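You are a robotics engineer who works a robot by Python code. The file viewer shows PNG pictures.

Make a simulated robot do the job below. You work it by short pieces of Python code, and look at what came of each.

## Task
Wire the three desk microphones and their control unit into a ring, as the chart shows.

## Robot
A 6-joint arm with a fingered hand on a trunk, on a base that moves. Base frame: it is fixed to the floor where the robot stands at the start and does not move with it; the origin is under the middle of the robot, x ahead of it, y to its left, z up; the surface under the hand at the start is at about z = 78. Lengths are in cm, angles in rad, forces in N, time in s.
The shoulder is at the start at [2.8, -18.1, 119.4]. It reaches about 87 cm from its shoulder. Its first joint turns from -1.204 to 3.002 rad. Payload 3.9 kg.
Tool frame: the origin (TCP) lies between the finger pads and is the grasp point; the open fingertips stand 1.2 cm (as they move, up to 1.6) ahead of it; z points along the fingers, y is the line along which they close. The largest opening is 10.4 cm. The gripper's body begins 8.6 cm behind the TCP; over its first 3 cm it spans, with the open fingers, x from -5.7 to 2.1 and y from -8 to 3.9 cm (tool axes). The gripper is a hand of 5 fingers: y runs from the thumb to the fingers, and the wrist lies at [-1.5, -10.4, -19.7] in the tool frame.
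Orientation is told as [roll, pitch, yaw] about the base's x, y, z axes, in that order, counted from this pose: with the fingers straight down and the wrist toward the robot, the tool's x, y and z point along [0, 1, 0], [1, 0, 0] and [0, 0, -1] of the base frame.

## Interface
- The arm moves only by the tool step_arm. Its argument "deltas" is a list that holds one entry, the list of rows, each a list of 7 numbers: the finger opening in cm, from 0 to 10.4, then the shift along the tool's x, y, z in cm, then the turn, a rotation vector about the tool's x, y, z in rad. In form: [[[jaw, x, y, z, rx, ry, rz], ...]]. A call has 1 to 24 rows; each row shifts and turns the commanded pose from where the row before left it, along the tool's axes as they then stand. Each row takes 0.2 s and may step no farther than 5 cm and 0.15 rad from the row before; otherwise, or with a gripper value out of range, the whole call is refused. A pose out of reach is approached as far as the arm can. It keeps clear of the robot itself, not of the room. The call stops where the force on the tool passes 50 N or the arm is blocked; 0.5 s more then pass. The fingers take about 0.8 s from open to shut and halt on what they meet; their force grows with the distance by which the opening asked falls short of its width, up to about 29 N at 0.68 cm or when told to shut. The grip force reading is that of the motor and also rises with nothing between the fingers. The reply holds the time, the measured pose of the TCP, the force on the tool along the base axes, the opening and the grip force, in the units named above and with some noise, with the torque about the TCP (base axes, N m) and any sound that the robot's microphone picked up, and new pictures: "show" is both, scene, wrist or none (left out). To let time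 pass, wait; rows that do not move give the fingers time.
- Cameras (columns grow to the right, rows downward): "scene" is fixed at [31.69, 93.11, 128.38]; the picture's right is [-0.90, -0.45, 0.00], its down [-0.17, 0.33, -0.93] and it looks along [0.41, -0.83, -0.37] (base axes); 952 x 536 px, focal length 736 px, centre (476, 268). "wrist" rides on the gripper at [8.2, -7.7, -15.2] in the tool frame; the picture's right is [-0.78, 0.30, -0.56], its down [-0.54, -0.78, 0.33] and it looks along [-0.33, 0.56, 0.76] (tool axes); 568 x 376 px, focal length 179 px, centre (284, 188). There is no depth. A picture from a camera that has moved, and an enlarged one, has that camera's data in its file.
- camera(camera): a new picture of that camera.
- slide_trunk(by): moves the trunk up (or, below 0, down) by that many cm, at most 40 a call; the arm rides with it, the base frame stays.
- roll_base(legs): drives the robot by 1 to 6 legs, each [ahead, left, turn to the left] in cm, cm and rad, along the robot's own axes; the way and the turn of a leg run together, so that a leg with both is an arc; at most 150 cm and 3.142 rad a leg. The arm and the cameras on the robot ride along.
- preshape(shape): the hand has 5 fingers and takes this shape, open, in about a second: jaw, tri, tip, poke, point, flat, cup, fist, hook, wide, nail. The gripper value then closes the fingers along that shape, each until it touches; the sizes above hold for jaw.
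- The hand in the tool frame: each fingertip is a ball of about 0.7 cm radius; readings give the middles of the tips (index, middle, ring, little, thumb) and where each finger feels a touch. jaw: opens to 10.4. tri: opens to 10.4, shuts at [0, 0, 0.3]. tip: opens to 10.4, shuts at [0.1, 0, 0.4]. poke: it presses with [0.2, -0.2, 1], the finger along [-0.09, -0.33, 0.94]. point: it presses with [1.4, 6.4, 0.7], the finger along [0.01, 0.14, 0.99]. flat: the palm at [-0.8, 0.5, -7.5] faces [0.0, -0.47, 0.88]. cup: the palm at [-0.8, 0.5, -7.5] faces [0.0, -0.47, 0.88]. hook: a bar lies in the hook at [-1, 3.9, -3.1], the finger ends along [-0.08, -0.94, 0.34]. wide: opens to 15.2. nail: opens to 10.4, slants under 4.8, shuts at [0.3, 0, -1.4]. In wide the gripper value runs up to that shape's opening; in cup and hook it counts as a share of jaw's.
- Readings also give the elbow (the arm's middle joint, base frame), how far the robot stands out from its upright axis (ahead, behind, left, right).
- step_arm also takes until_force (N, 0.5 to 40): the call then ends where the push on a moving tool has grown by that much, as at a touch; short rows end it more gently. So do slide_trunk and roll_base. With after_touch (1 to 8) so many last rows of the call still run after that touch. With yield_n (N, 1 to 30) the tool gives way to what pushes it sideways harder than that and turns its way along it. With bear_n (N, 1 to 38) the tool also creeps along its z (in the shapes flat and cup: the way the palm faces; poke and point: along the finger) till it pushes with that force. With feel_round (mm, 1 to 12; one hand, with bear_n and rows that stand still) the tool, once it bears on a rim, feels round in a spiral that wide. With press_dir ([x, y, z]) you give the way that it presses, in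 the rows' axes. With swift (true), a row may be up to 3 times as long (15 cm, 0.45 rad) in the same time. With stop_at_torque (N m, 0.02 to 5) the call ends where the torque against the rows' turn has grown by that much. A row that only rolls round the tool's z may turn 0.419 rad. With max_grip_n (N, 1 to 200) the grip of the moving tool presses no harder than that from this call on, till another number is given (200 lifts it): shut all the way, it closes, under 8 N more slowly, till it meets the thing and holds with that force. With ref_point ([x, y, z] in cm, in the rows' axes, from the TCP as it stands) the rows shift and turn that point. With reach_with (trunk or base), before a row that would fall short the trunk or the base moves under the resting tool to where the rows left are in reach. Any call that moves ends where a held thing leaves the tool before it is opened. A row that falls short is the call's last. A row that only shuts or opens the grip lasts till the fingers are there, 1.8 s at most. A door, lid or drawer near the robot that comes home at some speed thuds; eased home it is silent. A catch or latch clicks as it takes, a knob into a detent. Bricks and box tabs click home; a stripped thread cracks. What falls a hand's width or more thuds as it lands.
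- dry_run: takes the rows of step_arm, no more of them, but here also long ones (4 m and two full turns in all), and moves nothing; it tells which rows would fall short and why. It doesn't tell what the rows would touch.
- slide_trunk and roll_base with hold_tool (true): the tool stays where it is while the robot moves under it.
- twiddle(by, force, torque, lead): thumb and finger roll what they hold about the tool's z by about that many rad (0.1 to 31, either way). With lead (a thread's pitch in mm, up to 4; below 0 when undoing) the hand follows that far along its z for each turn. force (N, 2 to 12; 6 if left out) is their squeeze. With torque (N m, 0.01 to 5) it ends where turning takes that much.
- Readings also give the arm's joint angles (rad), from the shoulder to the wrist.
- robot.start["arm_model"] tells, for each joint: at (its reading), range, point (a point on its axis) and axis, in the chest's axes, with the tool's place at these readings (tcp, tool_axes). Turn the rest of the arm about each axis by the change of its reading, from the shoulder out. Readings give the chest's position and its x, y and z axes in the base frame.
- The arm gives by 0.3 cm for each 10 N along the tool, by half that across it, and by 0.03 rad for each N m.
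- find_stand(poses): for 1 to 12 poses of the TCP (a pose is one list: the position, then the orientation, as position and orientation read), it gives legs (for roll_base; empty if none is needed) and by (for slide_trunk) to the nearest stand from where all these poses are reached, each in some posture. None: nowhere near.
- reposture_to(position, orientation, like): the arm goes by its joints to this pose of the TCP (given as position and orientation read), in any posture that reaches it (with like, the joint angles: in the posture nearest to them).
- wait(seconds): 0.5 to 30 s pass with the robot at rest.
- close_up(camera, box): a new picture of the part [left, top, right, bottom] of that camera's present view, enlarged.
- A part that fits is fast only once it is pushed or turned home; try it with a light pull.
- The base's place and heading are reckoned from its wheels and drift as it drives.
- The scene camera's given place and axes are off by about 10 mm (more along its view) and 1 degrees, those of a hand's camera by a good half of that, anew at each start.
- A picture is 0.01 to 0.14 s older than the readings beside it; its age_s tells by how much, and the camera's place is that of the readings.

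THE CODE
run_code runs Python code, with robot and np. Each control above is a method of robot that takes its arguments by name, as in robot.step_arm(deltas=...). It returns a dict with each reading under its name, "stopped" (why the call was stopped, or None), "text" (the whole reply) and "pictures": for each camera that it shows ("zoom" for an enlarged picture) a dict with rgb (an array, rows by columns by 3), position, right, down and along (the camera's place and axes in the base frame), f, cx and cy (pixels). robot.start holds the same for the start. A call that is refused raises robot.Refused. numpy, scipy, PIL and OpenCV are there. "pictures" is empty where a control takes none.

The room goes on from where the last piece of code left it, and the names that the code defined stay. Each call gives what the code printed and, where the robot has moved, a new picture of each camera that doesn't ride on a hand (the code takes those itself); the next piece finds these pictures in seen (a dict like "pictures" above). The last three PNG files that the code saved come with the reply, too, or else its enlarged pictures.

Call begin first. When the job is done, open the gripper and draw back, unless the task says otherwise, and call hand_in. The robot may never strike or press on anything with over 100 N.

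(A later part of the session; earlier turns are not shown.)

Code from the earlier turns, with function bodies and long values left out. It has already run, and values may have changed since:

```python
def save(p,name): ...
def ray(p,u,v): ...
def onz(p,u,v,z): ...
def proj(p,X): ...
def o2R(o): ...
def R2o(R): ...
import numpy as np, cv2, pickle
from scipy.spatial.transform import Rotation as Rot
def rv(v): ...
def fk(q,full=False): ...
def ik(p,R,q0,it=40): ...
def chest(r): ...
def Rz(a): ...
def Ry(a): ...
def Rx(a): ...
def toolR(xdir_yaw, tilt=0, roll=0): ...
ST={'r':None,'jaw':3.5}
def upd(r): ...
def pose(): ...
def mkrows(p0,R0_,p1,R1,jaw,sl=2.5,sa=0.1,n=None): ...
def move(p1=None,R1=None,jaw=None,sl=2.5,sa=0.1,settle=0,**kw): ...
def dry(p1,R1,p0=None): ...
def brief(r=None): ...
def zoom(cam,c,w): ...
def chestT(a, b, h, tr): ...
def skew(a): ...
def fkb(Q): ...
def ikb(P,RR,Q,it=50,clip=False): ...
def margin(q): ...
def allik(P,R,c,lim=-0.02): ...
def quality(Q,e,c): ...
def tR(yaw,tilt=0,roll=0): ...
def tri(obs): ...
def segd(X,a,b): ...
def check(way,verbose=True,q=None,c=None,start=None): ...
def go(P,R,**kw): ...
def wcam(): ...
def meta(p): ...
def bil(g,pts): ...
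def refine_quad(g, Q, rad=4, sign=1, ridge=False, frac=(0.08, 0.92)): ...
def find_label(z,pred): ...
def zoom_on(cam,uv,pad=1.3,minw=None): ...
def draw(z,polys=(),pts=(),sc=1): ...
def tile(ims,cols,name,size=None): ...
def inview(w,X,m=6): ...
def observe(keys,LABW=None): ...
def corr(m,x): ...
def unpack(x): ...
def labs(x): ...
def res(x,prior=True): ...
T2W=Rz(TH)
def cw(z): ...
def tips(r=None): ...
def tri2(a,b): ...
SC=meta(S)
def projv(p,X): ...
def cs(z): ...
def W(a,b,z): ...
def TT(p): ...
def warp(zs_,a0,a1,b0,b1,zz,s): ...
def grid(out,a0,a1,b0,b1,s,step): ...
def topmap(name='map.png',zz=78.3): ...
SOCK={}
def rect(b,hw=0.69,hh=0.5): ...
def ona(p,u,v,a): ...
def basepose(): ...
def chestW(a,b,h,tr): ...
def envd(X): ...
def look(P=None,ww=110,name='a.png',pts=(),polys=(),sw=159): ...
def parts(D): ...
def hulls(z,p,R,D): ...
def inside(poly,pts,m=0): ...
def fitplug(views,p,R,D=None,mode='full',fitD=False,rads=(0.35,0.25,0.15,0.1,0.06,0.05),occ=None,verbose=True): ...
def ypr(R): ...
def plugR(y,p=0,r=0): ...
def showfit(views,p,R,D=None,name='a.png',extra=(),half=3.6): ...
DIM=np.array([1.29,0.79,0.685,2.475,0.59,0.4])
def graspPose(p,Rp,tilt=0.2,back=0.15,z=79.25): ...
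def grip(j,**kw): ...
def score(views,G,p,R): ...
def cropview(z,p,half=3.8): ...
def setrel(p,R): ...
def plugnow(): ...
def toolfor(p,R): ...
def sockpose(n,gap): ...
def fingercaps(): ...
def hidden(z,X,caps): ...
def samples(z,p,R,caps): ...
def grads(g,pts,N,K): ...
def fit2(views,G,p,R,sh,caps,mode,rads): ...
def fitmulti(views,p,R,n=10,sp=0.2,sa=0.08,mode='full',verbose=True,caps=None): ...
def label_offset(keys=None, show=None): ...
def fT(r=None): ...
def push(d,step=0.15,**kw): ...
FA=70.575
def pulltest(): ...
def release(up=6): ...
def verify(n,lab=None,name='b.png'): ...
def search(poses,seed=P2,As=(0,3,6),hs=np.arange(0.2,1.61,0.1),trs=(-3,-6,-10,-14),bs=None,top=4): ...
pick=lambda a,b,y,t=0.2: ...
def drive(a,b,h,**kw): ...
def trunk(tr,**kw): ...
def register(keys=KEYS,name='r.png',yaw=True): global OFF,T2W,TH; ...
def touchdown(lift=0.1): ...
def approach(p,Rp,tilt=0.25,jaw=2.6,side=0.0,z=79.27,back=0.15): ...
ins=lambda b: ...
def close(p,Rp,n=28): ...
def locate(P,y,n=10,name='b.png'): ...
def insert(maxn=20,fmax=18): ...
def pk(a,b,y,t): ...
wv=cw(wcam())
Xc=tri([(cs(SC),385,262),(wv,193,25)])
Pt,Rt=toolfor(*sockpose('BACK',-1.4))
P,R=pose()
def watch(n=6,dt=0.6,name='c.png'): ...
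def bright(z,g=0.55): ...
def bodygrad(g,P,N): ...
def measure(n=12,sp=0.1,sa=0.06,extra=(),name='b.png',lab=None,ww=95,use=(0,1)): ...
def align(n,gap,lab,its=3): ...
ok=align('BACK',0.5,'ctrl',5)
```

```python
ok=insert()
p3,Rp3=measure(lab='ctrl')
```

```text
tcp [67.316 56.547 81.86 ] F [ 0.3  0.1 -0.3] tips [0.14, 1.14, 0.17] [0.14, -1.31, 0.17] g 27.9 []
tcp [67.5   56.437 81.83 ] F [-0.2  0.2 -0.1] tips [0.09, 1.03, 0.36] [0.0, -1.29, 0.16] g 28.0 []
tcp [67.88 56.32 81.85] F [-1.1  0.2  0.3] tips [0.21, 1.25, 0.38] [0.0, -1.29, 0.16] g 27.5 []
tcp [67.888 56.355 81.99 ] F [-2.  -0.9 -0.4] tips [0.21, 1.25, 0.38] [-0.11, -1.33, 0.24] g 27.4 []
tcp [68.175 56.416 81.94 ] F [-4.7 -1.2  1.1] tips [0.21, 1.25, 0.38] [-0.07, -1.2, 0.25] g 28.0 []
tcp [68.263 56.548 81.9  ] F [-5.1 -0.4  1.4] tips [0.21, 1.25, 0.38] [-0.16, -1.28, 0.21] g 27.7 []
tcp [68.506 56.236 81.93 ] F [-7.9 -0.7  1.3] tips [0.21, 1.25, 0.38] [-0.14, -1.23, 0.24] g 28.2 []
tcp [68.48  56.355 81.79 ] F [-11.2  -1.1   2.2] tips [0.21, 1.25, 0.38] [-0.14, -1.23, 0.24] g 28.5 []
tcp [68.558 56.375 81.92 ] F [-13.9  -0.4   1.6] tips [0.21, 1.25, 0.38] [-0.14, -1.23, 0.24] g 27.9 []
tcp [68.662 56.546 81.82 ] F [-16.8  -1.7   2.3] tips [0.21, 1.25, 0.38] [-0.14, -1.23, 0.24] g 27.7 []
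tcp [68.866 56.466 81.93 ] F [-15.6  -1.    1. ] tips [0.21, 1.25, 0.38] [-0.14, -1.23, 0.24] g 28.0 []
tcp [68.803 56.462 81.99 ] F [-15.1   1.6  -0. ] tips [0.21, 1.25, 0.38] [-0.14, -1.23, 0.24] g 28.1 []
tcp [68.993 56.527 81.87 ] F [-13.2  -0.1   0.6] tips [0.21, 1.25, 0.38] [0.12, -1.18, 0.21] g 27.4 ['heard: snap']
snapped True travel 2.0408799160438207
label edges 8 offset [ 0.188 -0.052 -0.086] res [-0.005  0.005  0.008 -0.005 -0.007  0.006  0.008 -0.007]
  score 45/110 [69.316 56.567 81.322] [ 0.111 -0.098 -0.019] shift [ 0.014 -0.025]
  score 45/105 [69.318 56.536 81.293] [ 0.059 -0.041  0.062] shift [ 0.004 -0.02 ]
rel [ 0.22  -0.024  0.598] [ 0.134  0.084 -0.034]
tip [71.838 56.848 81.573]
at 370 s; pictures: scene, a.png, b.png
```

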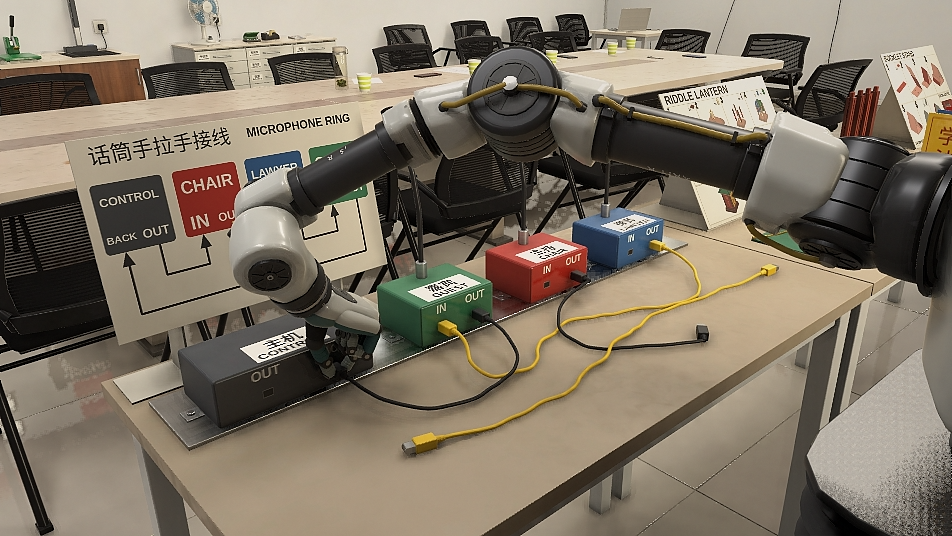

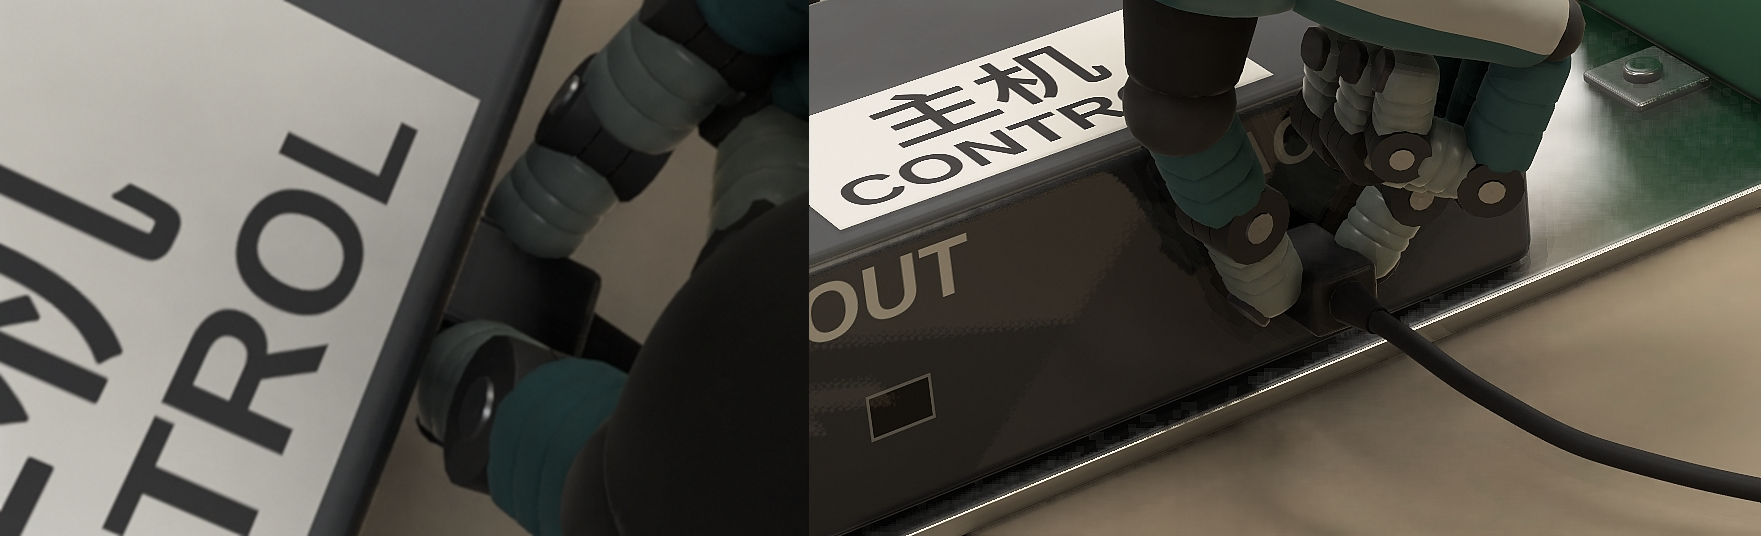

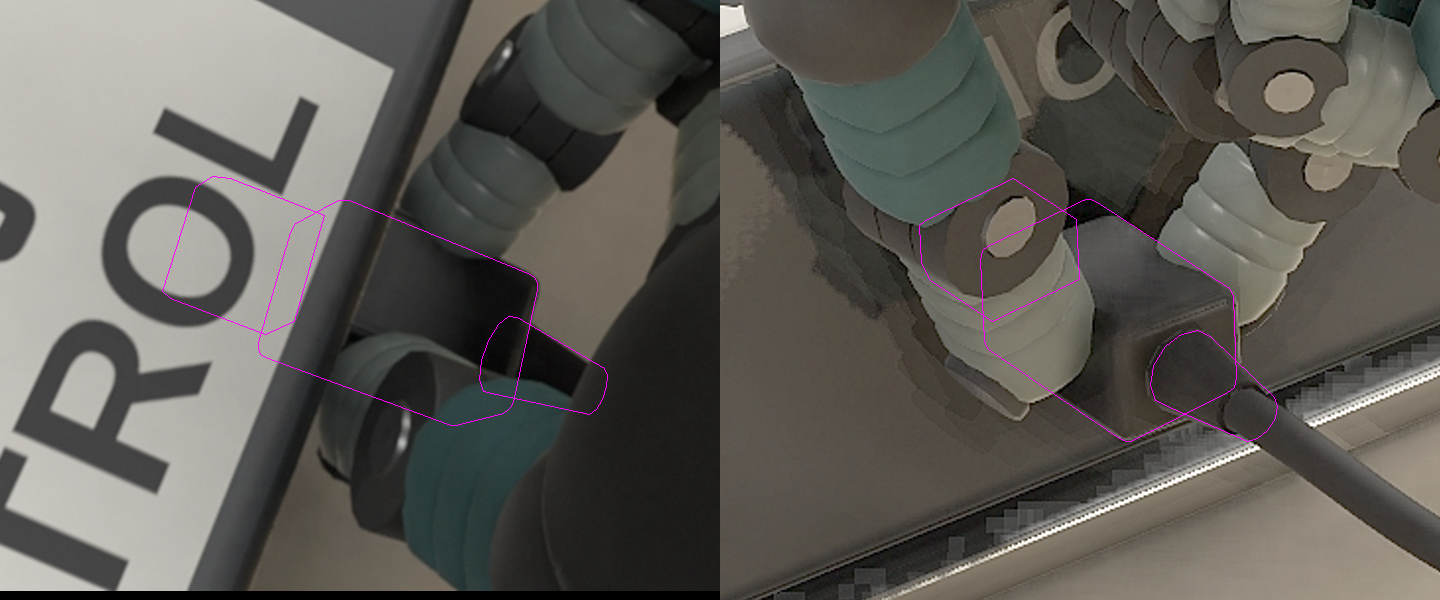

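```python
zs=pulltest()
release()
def viewpose(b):
    for P in [(60,b+1,88),(62,b+3,88),(62,b-2,88),(64,b,88)]:
        if check([(W(*P),tR(0,0.2))],False): move(W(*P),tR(0,0.2),settle=2); return
    print('no view pose')
viewpose(56.5)
verify('BACK','ctrl'); topmap()
ST['col']='y'; p=W(52.3,55.6,78.67); zs=cs(zoom('scene',proj(cs(SC),p),159)); p,Rp=fitmulti([zs],p,plugR(1.3),10,0.3,0.1,mode='flat',caps=[])
PY2a=(TT(p),ypr(Rp)[0])
search(pk(*PY2a[0][:2],PY2a[1],0.2),hs=np.arange(1.2,1.75,0.05),As=(2,),trs=(-6,-8,-10),bs=np.arange(0,50,1.5),top=4)
search(ins(65.5),hs=np.arange(1.2,1.75,0.05),As=(2,),trs=(-6,-8,-10),bs=np.arange(8,55,1.5),top=4)
```

```text
tcp [68.79  56.522 81.75 ] F [-4.3 -0.6  0.4] tips [0.21, 1.25, 0.38] [0.25, -1.19, 0.22] g 28.3 []
tcp [68.773 56.537 81.74 ] F [-1.8 -0.5  0.4] tips [0.21, 1.25, 0.38] [0.25, -1.19, 0.22] g 28.1 []
tcp [68.729 56.594 81.83 ] F [2.4 0.1 0.6] tips [0.21, 1.25, 0.38] [0.25, -1.19, 0.22] g 28.3 []
tcp [68.774 56.59  81.86 ] F [-0.1  1.4 -1.1] tips [0.21, 1.25, 0.38] [0.15, -1.38, 0.2] g 27.5 []
label edges 8 offset [ 0.173 -0.024  0.056] res [ 0.001 -0.002  0.012 -0.003 -0.001  0.003  0.016 -0.002]
  score 99/218 [69.3   56.501 81.182] [-0.028  0.027  0.029] shift [-0.004 -0.013]
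  score 99/217 [69.3   56.501 81.181] [-0.029  0.027  0.029] shift [-0.004 -0.013]
gap -0.014007886466615105
  score 118/182 [52.286 55.611 78.67 ] [1.305 0.    0.   ] shift [0. 0.]
  score 118/182 [52.286 55.611 78.67 ] [1.305 0.    0.   ] shift [0. 0.]
[  2.    9.    1.7 -10. ] 0.4 [-0.6  2.2  1.2 -1.4  1.4 -0.6] | [-0.5  2.1  1.6 -1.9  1.2 -0.6]
[  2.    12.     1.65 -10.  ] 0.39 [-0.6  2.2  1.3 -1.4  1.4 -0.5] | [-0.5  2.1  1.7 -1.9  1.2 -0.6]
[ 2.  10.5  1.7 -6. ] 0.38 [-0.8  2.2  1.2 -1.3  1.3 -0.5] | [-0.7  2.1  1.6 -1.8  1.  -0.5]
[ 2.   13.5   1.65 -6.  ] 0.37 [-0.7  2.2  1.3 -1.4  1.3 -0.5] | [-0.7  2.2  1.7 -1.9  1.  -0.5]
[ 2.   53.    1.25 -8.  ] 0.5 [-0.6  2.   1.3 -1.4  1.4 -0.3] | [-0.5  2.   1.6 -1.5  1.5 -0.1]
[ 2.  50.   1.3 -8. ] 0.5 [-0.7  2.1  1.3 -1.4  1.4 -0.4] | [-0.5  2.   1.5 -1.4  1.5 -0.1]
[ 2.  53.   1.3 -6. ] 0.47 [-0.7  2.   1.3 -1.4  1.4 -0.3] | [-0.5  1.9  1.5 -1.6  1.5 -0.1]
[ 2.   47.    1.35 -8.  ] 0.47 [-0.7  2.1  1.2 -1.3  1.4 -0.4] | [-0.6  2.   1.5 -1.4  1.5 -0.1]
at 378 s; pictures: scene, a.png, b.png, map.png
```

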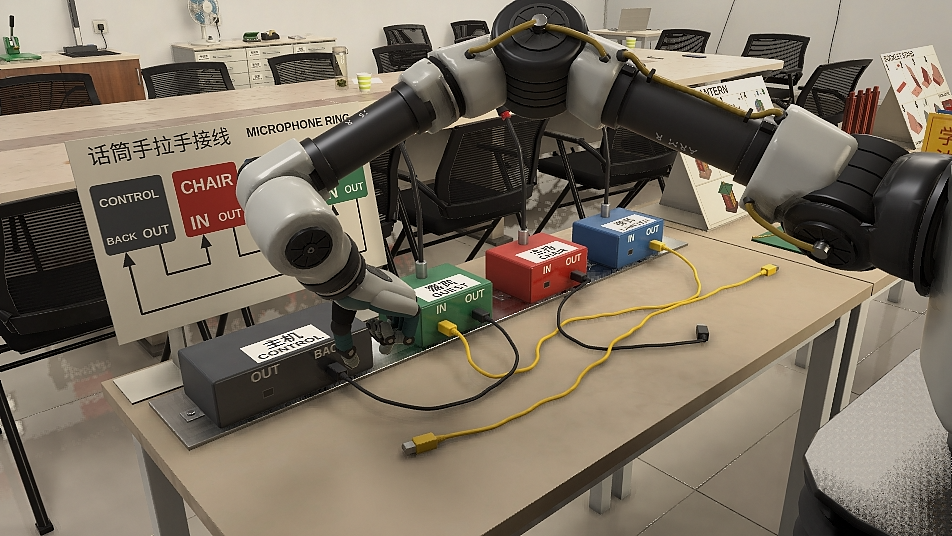

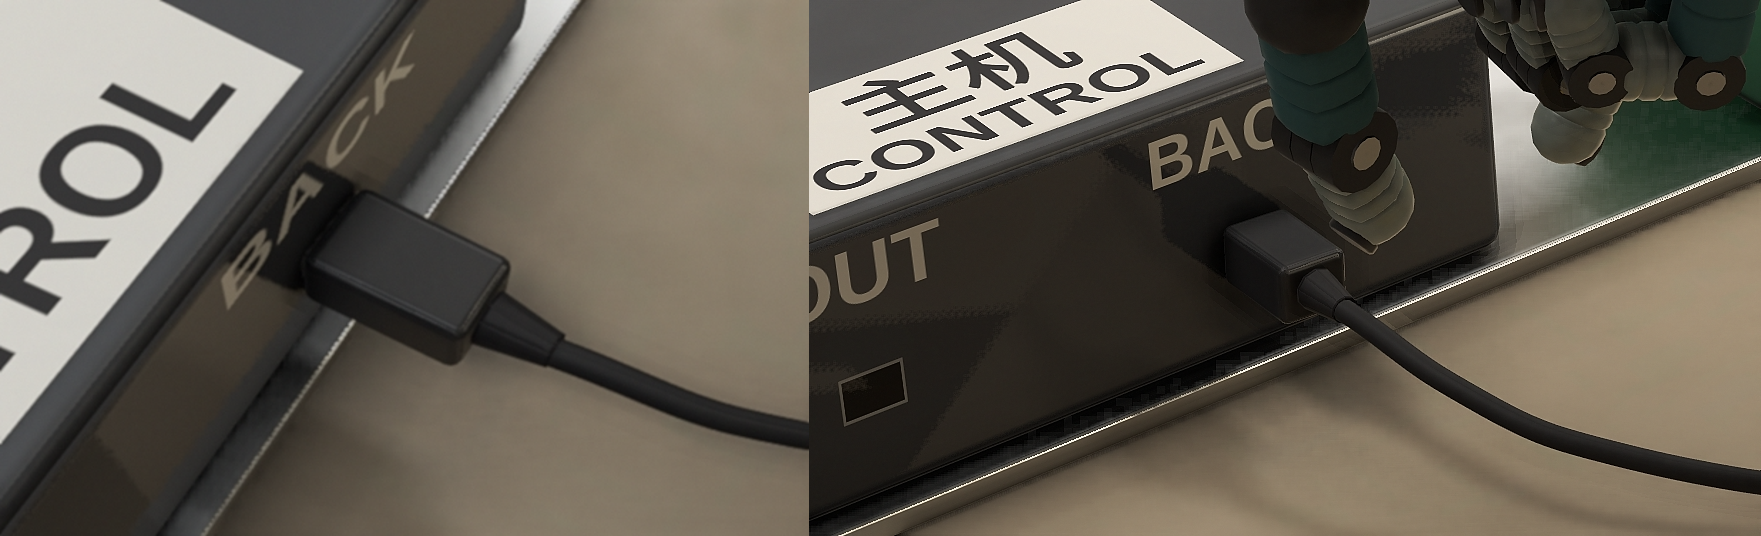

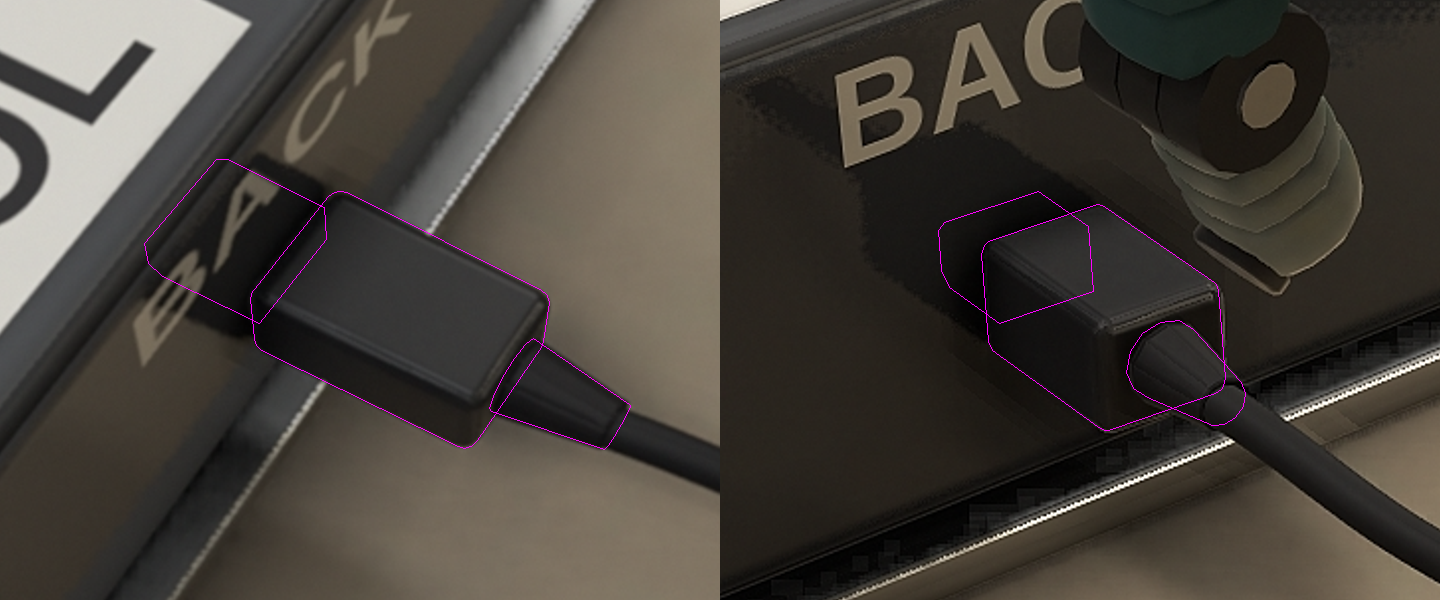

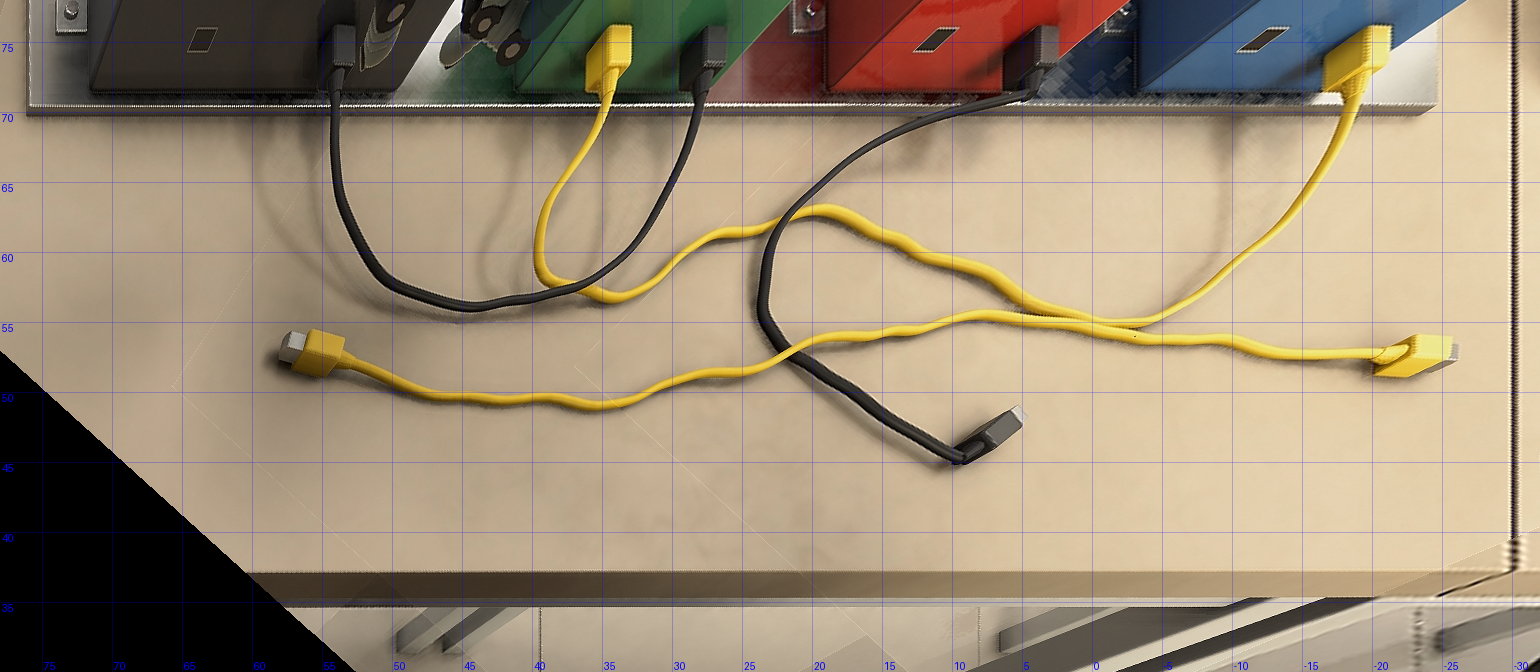

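```python
search(pk(*PY2a[0][:2],PY2a[1],0.2),hs=[1.55,1.6],As=(0,2),trs=(-10,),bs=np.arange(0,50,1.),top=4)
go(W(58,57,89),tR(0.3,0.2))
drive(1,15,1.6)
go(W(57,52,89),tR(0.4,0.2),settle=2)
register(['ctrl','green'])
go(W(52.5,53,85),tR(1.05,0.2),jaw=2.8,settle=2)
p,Rp=locate(PY2a[0],PY2a[1])
Pg,Rg=graspPose(p,Rp,0.2); check([(Pg+[0,0,4],Rg),(Pg,Rg),(Pg+[0,0,4],Rg)])
```

```text
[  0.   14.    1.6 -10. ] 0.37 [-0.6  2.2  1.3 -1.4  1.4 -0.6] | [-0.5  2.1  1.7 -1.9  1.2 -0.6]
[  2.   15.    1.6 -10. ] 0.36 [-0.5  2.2  1.4 -1.4  1.4 -0.5] | [-0.5  2.1  1.8 -1.9  1.2 -0.6]
[  0.    17.     1.55 -10.  ] 0.35 [-0.5  2.2  1.4 -1.4  1.4 -0.5] | [-0.4  2.1  1.8 -1.9  1.2 -0.6]
[  2.   14.    1.6 -10. ] 0.35 [-0.6  2.2  1.4 -1.4  1.4 -0.5] | [-0.5  2.1  1.8 -1.9  1.1 -0.6]
base [ 0.4  14.54  1.59 -9.9 ] tcp [55.499 49.572 89.18 ]
register ['green'] shift [-0.161  0.166 -0.029] yaw -0.0025 rms 0.008
  score 124/182 [52.289 55.612 78.67 ] [1.301 0.    0.   ] shift [0. 0.]
  score 124/182 [52.289 55.611 78.67 ] [1.301 0.    0.   ] shift [0. 0.]
  score 103/186 [52.398 55.589 78.67 ] [1.299 0.    0.   ] shift [0. 0.]
  score 103/186 [52.398 55.589 78.67 ] [1.298 0.    0.   ] shift [0. 0.]
quality 0.40 margin 0.50 {'table': 4.0, 'units': 13.3, 'mic': 27.0} [-0.25  1.97  1.79 -1.94  1.34 -0.73]
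at 384 s; pictures: scene, r.png, a.png, b.png
```

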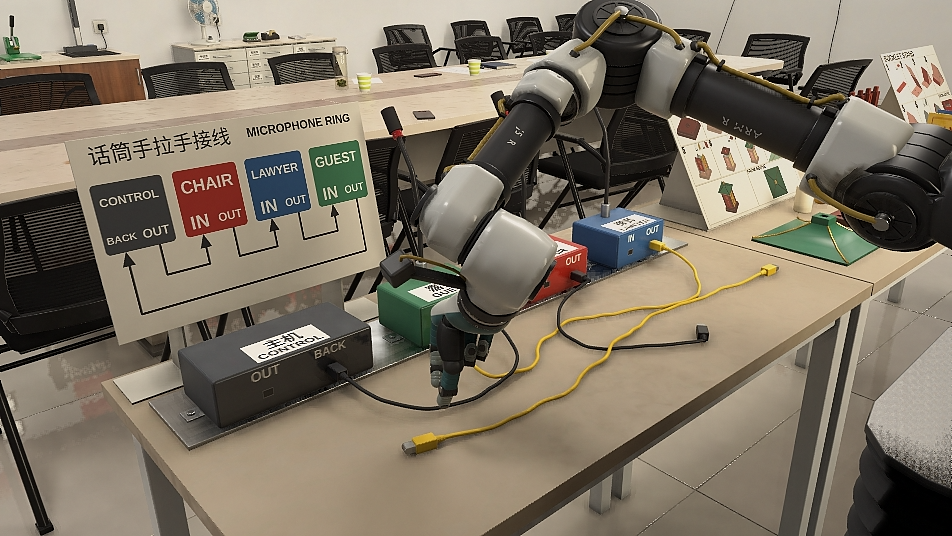

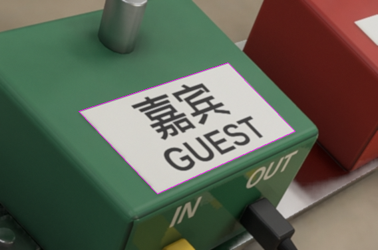

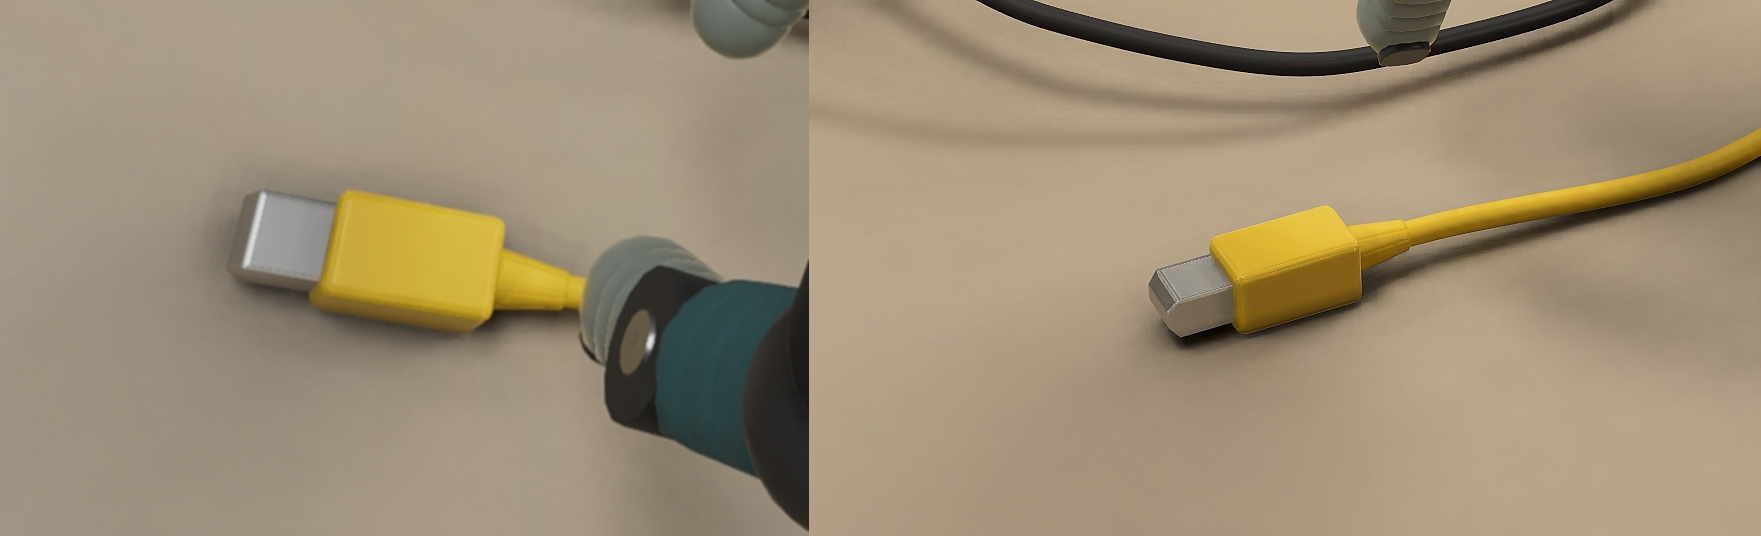

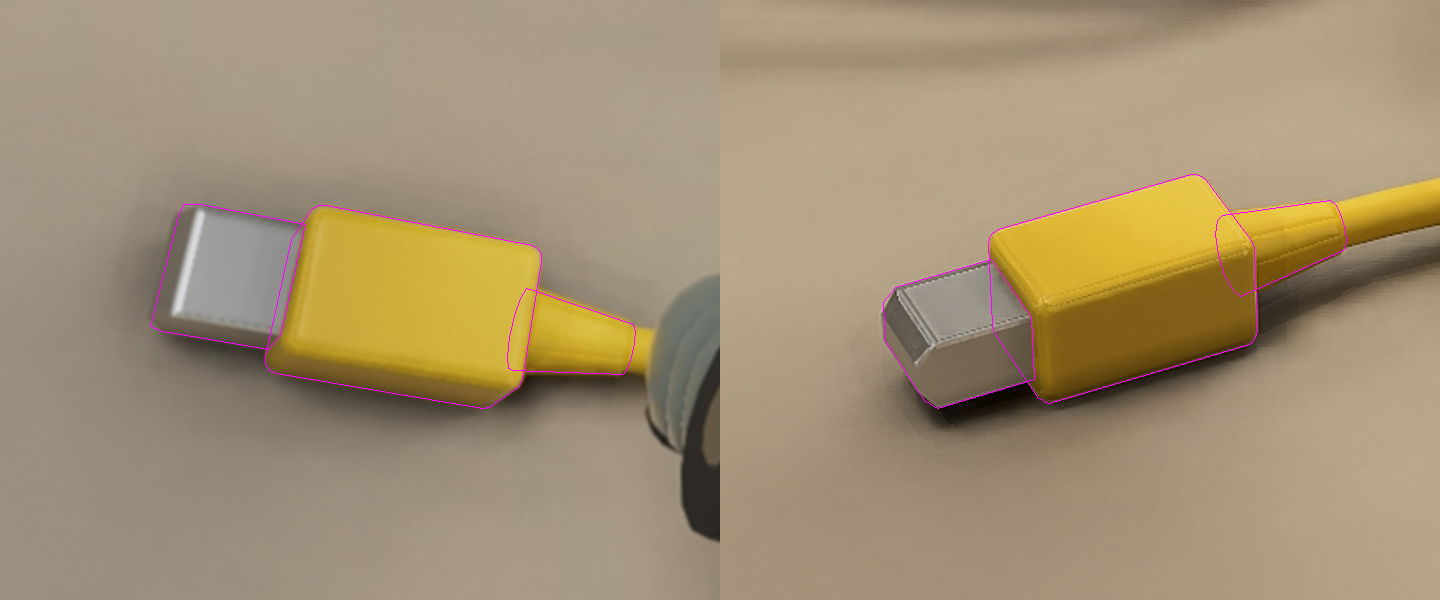

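```python
def approach(p,Rp,tilt=0.2,jaw=2.8,side=0.0,z=79.22,back=0.3):
    Pg,Rg=graspPose(p,Rp,tilt,back,z); Pg=Pg+Rg[:,1]*side
    go(Pg+[0,0,4],Rg,jaw=jaw)
    move(Pg+[0,0,1.6],Rg,sl=1.2,settle=1)
    r=move(Pg+[0,0,0.3],Rg,sl=0.3,until_force=4)
    if not r['stopped']: r=move(Pg,Rg,sl=0.1,until_force=3)
    print('miss',(pose()[0]-Pg)@Rg,'z',pose()[0][2],'F',fT().round(1)); return Pg,Rg
Pg,Rg=approach(p,Rp)
close(p,Rp,26)
P,R=pose(); move(P+[0,0,3],R,sl=0.8,settle=1); print(ST['r']['fingertips'],ST['r']['gripper_force'])
go(*toolfor(W(50.5,54,82),plugR(1.3)),sl=0.6)
drive(2,34,1.55)
topmap()
```

```text
miss [ 0.025 -0.088 -0.148] z 79.37 F [ 0.3  0.3 -0.3]
1.43 25.7 [0.09, 1.08, 0.34] [0.09, -1.22, 0.23] [[0.08, 0.83, 0.24], None, None, None, [0.06, -0.8, 0.23]]
rel [0.304 0.009 0.756] [-0.     0.201 -0.001]
[[0.09, 1.08, 0.34], [-0.72, -0.18, -5.86], [-2.42, -0.38, -6.63], [-3.68, -0.51, -7.02], [0.09, -1.22, 0.23]] 26.3
base [ 2.53 33.87  1.55 -9.9 ] tcp [53.723 71.176 82.63 ]
at 396 s; pictures: scene, map.png
```

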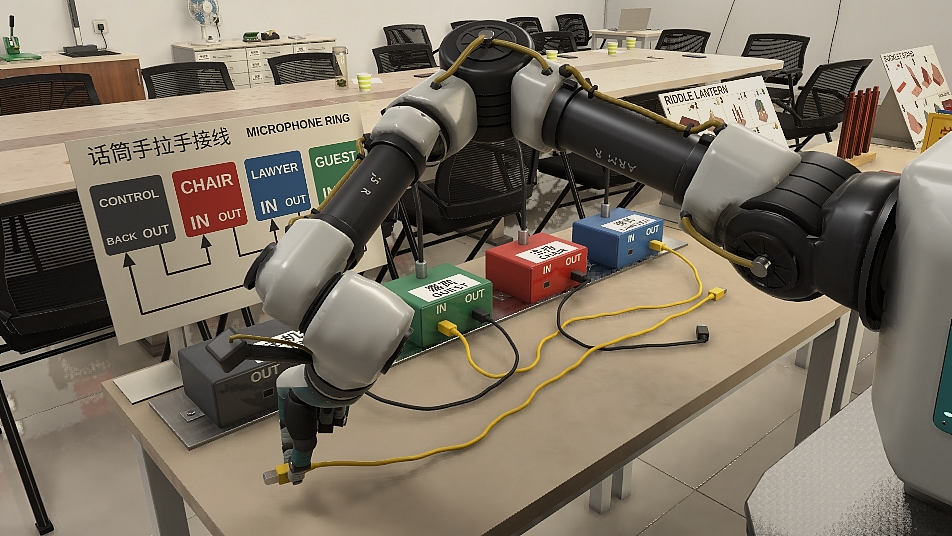

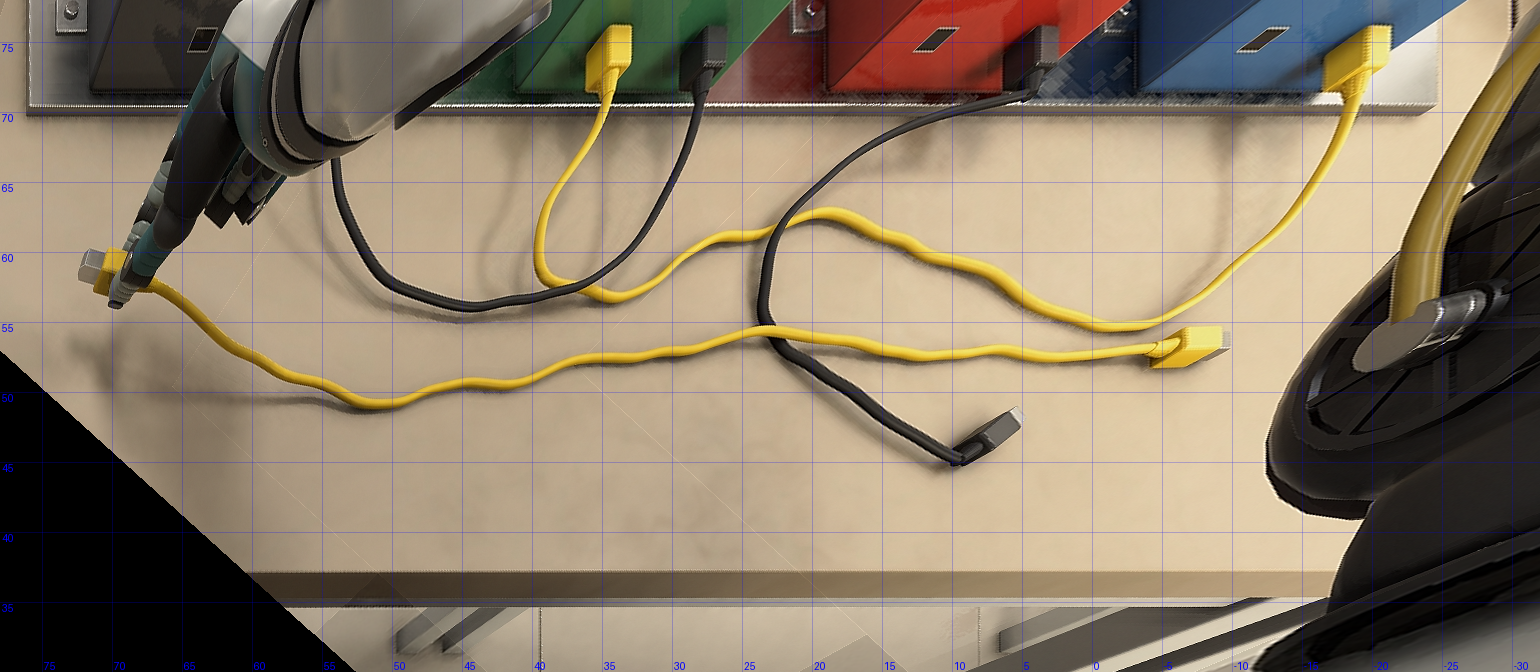

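```python
go(*toolfor(W(59,68.5,83.5),plugR(0.6)),sl=0.9,sa=0.07)
go(*toolfor(W(63.5,65.5,83.5),plugR(0)),sl=0.9,sa=0.07,settle=3)
register(['ctrl','green'])
check([toolfor(*sockpose('KOUT',0.5)),toolfor(*sockpose('KOUT',-1.6))])
move(*toolfor(*sockpose('KOUT',2.0)),sl=0.7,sa=0.03,settle=4)
p3,Rp3=measure(n=12,sp=0.2,sa=0.1,lab='ctrl')
ok=align('KOUT',0.5,'ctrl',6); print(ok)
```

```text
register ['ctrl', 'green'] shift [ 0.309 -0.186 -0.022] yaw 0.0017 rms 0.020
quality 0.41 margin 0.41 {'table': 6.6, 'units': 0.5, 'mic': 27.0} [-0.75  2.05  0.93 -1.17  1.53 -0.45]
label edges 8 offset [ 0.101 -0.011 -0.021] res [-0.005  0.009 -0.003 -0.002 -0.006  0.011 -0.    -0.003]
  score 117/214 [66.022 65.368 81.252] [ 0.094 -0.025  0.024] shift [-0.018  0.005]
  score 117/215 [66.021 65.368 81.252] [ 0.094 -0.025  0.025] shift [-0.018  0.005]
rel [0.414 0.276 0.634] [0.095 0.175 0.044]
tip [68.56  65.608 81.316]
label edges 8 offset [ 0.1   -0.009 -0.018] res [-0.005  0.008 -0.004 -0.    -0.006  0.01  -0.001 -0.001]
  score 112/216 [66.072 65.358 81.24 ] [ 0.055 -0.03   0.026] shift [-0.014  0.002]
  score 112/216 [66.074 65.357 81.239] [ 0.055 -0.03   0.025] shift [-0.016  0.   ]
rel [0.46  0.286 0.655] [0.055 0.171 0.037]
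tip [68.617 65.499 81.317]
err [-1.958  0.013  0.144] [ 0.055 -0.03   0.026]
label edges 8 offset [0.201 0.015 0.063] res [-0.     0.008 -0.002  0.    -0.001  0.01   0.001  0.   ]
  score 109/190 [67.709 65.306 81.104] [-0.004 -0.02   0.014] shift [-0.017 -0.014]
  score 109/190 [67.71  65.306 81.103] [-0.004 -0.021  0.014] shift [-0.017 -0.014]
rel [0.517 0.034 0.649] [0.03  0.157 0.03 ]
tip [70.259 65.296 81.155]
err [-0.316 -0.19  -0.018] [-0.004 -0.02   0.014]
label edges 8 offset [0.272 0.027 0.055] res [ 0.003  0.01  -0.013  0.008  0.007  0.001 -0.019  0.008]
  score 105/187 [67.434 65.515 81.157] [ 0.037 -0.017  0.   ] shift [-0.021 -0.01 ]
  score 105/187 [67.434 65.515 81.158] [ 0.037 -0.017  0.   ] shift [-0.021 -0.009]
rel [0.535 0.096 0.672] [0.071 0.145 0.043]
tip [69.982 65.61  81.2  ]
err [-0.593  0.124  0.027] [ 0.037 -0.017  0.   ]
label edges 8 offset [ 0.159 -0.016  0.047] res [ 0.001  0.007 -0.003 -0.002  0.001  0.011  0.002 -0.003]
  score 105/182 [67.418 65.493 81.109] [ 0.028 -0.014  0.004] shift [-0.013 -0.011]
  score 105/182 [67.418 65.493 81.109] [ 0.028 -0.014  0.003] shift [-0.012 -0.01 ]
rel [0.536 0.102 0.684] [0.086 0.137 0.044]
tip [69.967 65.564 81.143]
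err [-0.608  0.078 -0.029] [ 0.028 -0.014  0.004]
label edges 8 offset [ 0.139 -0.003  0.154] res [ 0.003  0.009 -0.005  0.002  0.006  0.015  0.002  0.001]
  score 107/177 [67.626 65.411 81.256] [-0.032 -0.028  0.006] shift [-0.013 -0.005]
  score 107/177 [67.624 65.412 81.257] [-0.033 -0.028  0.005] shift [-0.012 -0.004]
rel [0.553 0.147 0.725] [0.047 0.112 0.045]
tip [70.174 65.329 81.328]
err [-0.401 -0.157  0.155] [-0.032 -0.028  0.006]
label edges 8 offset [0.083 0.01  0.019] res [-0.004  0.011 -0.009  0.001 -0.005  0.016 -0.003  0.001]
  score 108/185 [67.552 65.497 81.171] [-0.016 -0.029 -0.   ] shift [-0.016 -0.001]
  score 108/185 [67.553 65.497 81.171] [-0.016 -0.029 -0.001] shift [-0.016 -0.001]
rel [0.548 0.074 0.696] [0.036 0.093 0.041]
tip [70.101 65.457 81.245]
err [-0.474 -0.029  0.073] [-0.016 -0.029 -0.   ]
False
at 421 s; pictures: scene, r.png, a.png, b.png
```

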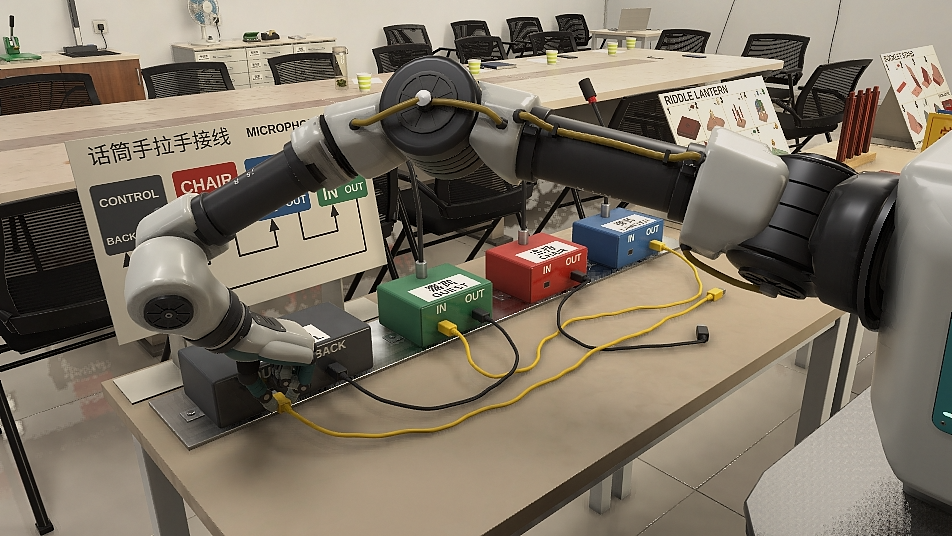

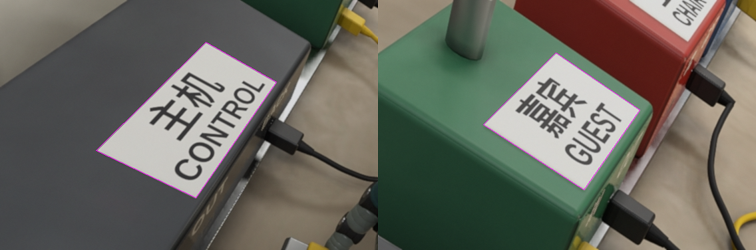

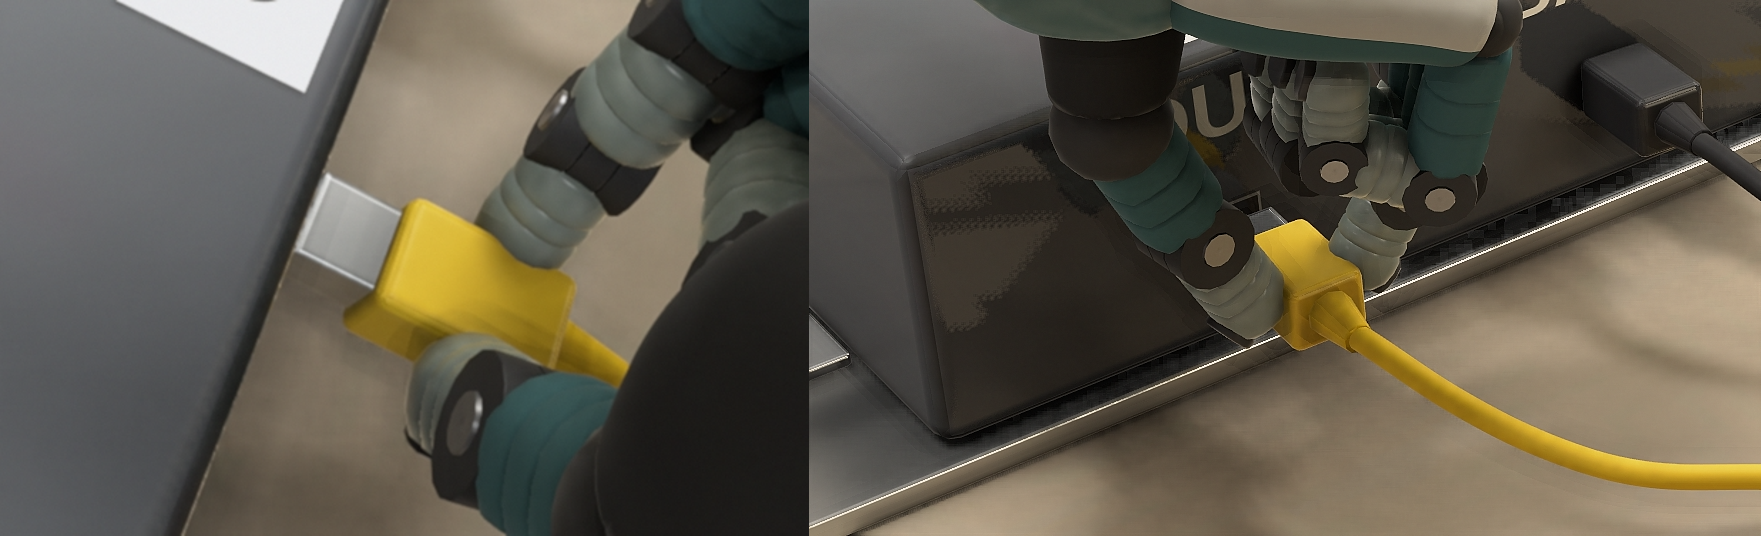

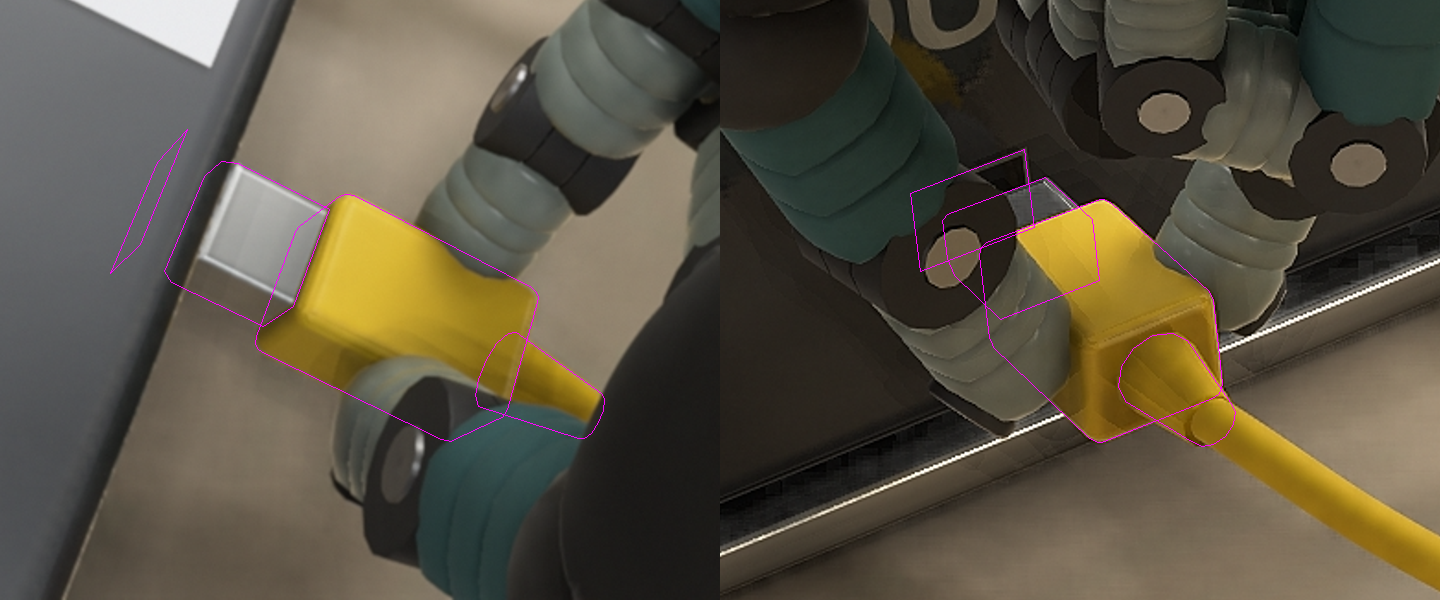

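```python
push([0.15,0.02,-0.08])
ok=insert()
p3,Rp3=measure(lab='ctrl')
```

```text
tcp [67.234 65.781 81.78 ] F [-0.1 -0.3 -0.2] tips [0.09, 1.08, 0.34] [0.0, -1.19, 0.27] g 25.8 []
tcp [67.302 65.582 81.67 ] F [-0.5 -0.3  0.2] tips [0.09, 1.08, 0.34] [0.0, -1.19, 0.27] g 25.6 []
tcp [67.503 65.727 81.68 ] F [-1.5 -1.1  0.6] tips [0.09, 1.08, 0.34] [0.0, -1.19, 0.27] g 26.6 []
tcp [67.895 65.69  81.83 ] F [-2.9 -1.5  0.3] tips [0.09, 1.08, 0.34] [0.0, -1.19, 0.27] g 25.8 []
tcp [68.125 65.706 81.73 ] F [-3.5 -1.3  0.2] tips [0.09, 1.08, 0.34] [0.0, -1.19, 0.27] g 26.6 []
tcp [68.251 65.822 81.94 ] F [-5.3 -1.6  0. ] tips [0.09, 1.08, 0.34] [0.0, -1.19, 0.27] g 25.9 []
tcp [68.311 65.835 81.84 ] F [-8.3 -2.5  1.1] tips [0.09, 1.08, 0.34] [0.0, -1.19, 0.27] g 26.4 []
tcp [68.379 65.851 81.76 ] F [-11.5  -1.7   2.2] tips [0.09, 1.08, 0.34] [0.0, -1.19, 0.27] g 26.2 []
tcp [68.563 65.742 81.72 ] F [-12.4  -0.9   1.5] tips [0.09, 1.08, 0.34] [-0.18, -1.2, 0.21] g 26.5 []
tcp [68.905 65.695 81.96 ] F [-9.  -1.3  0.8] tips [0.09, 1.08, 0.34] [0.02, -1.17, 0.14] g 25.7 ['heard: snap']
tcp [68.948 65.723 81.93 ] F [-12.   -1.6   1.6] tips [0.09, 1.08, 0.34] [0.03, -1.13, 0.07] g 26.2 []
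tcp [69.027 65.82  81.75 ] F [-15.3  -2.3   3.4] tips [0.1, 1.32, 0.31] [-0.08, -1.16, 0.15] g 25.8 []
snapped True travel 1.7938222680041918
label edges 8 offset [ 0.241 -0.051  0.07 ] res [-0.002  0.008 -0.001  0.002 -0.001  0.01   0.001  0.002]
  score 57/90 [69.302 65.507 81.156] [ 0.004 -0.007  0.008] shift [-0.009  0.008]
  score 57/90 [69.302 65.506 81.156] [ 0.004 -0.007  0.007] shift [-0.009  0.008]
rel [0.219 0.272 0.636] [0.06  0.106 0.056]
tip [71.852 65.518 81.174]
at 433 s; pictures: scene, a.png, b.png
```

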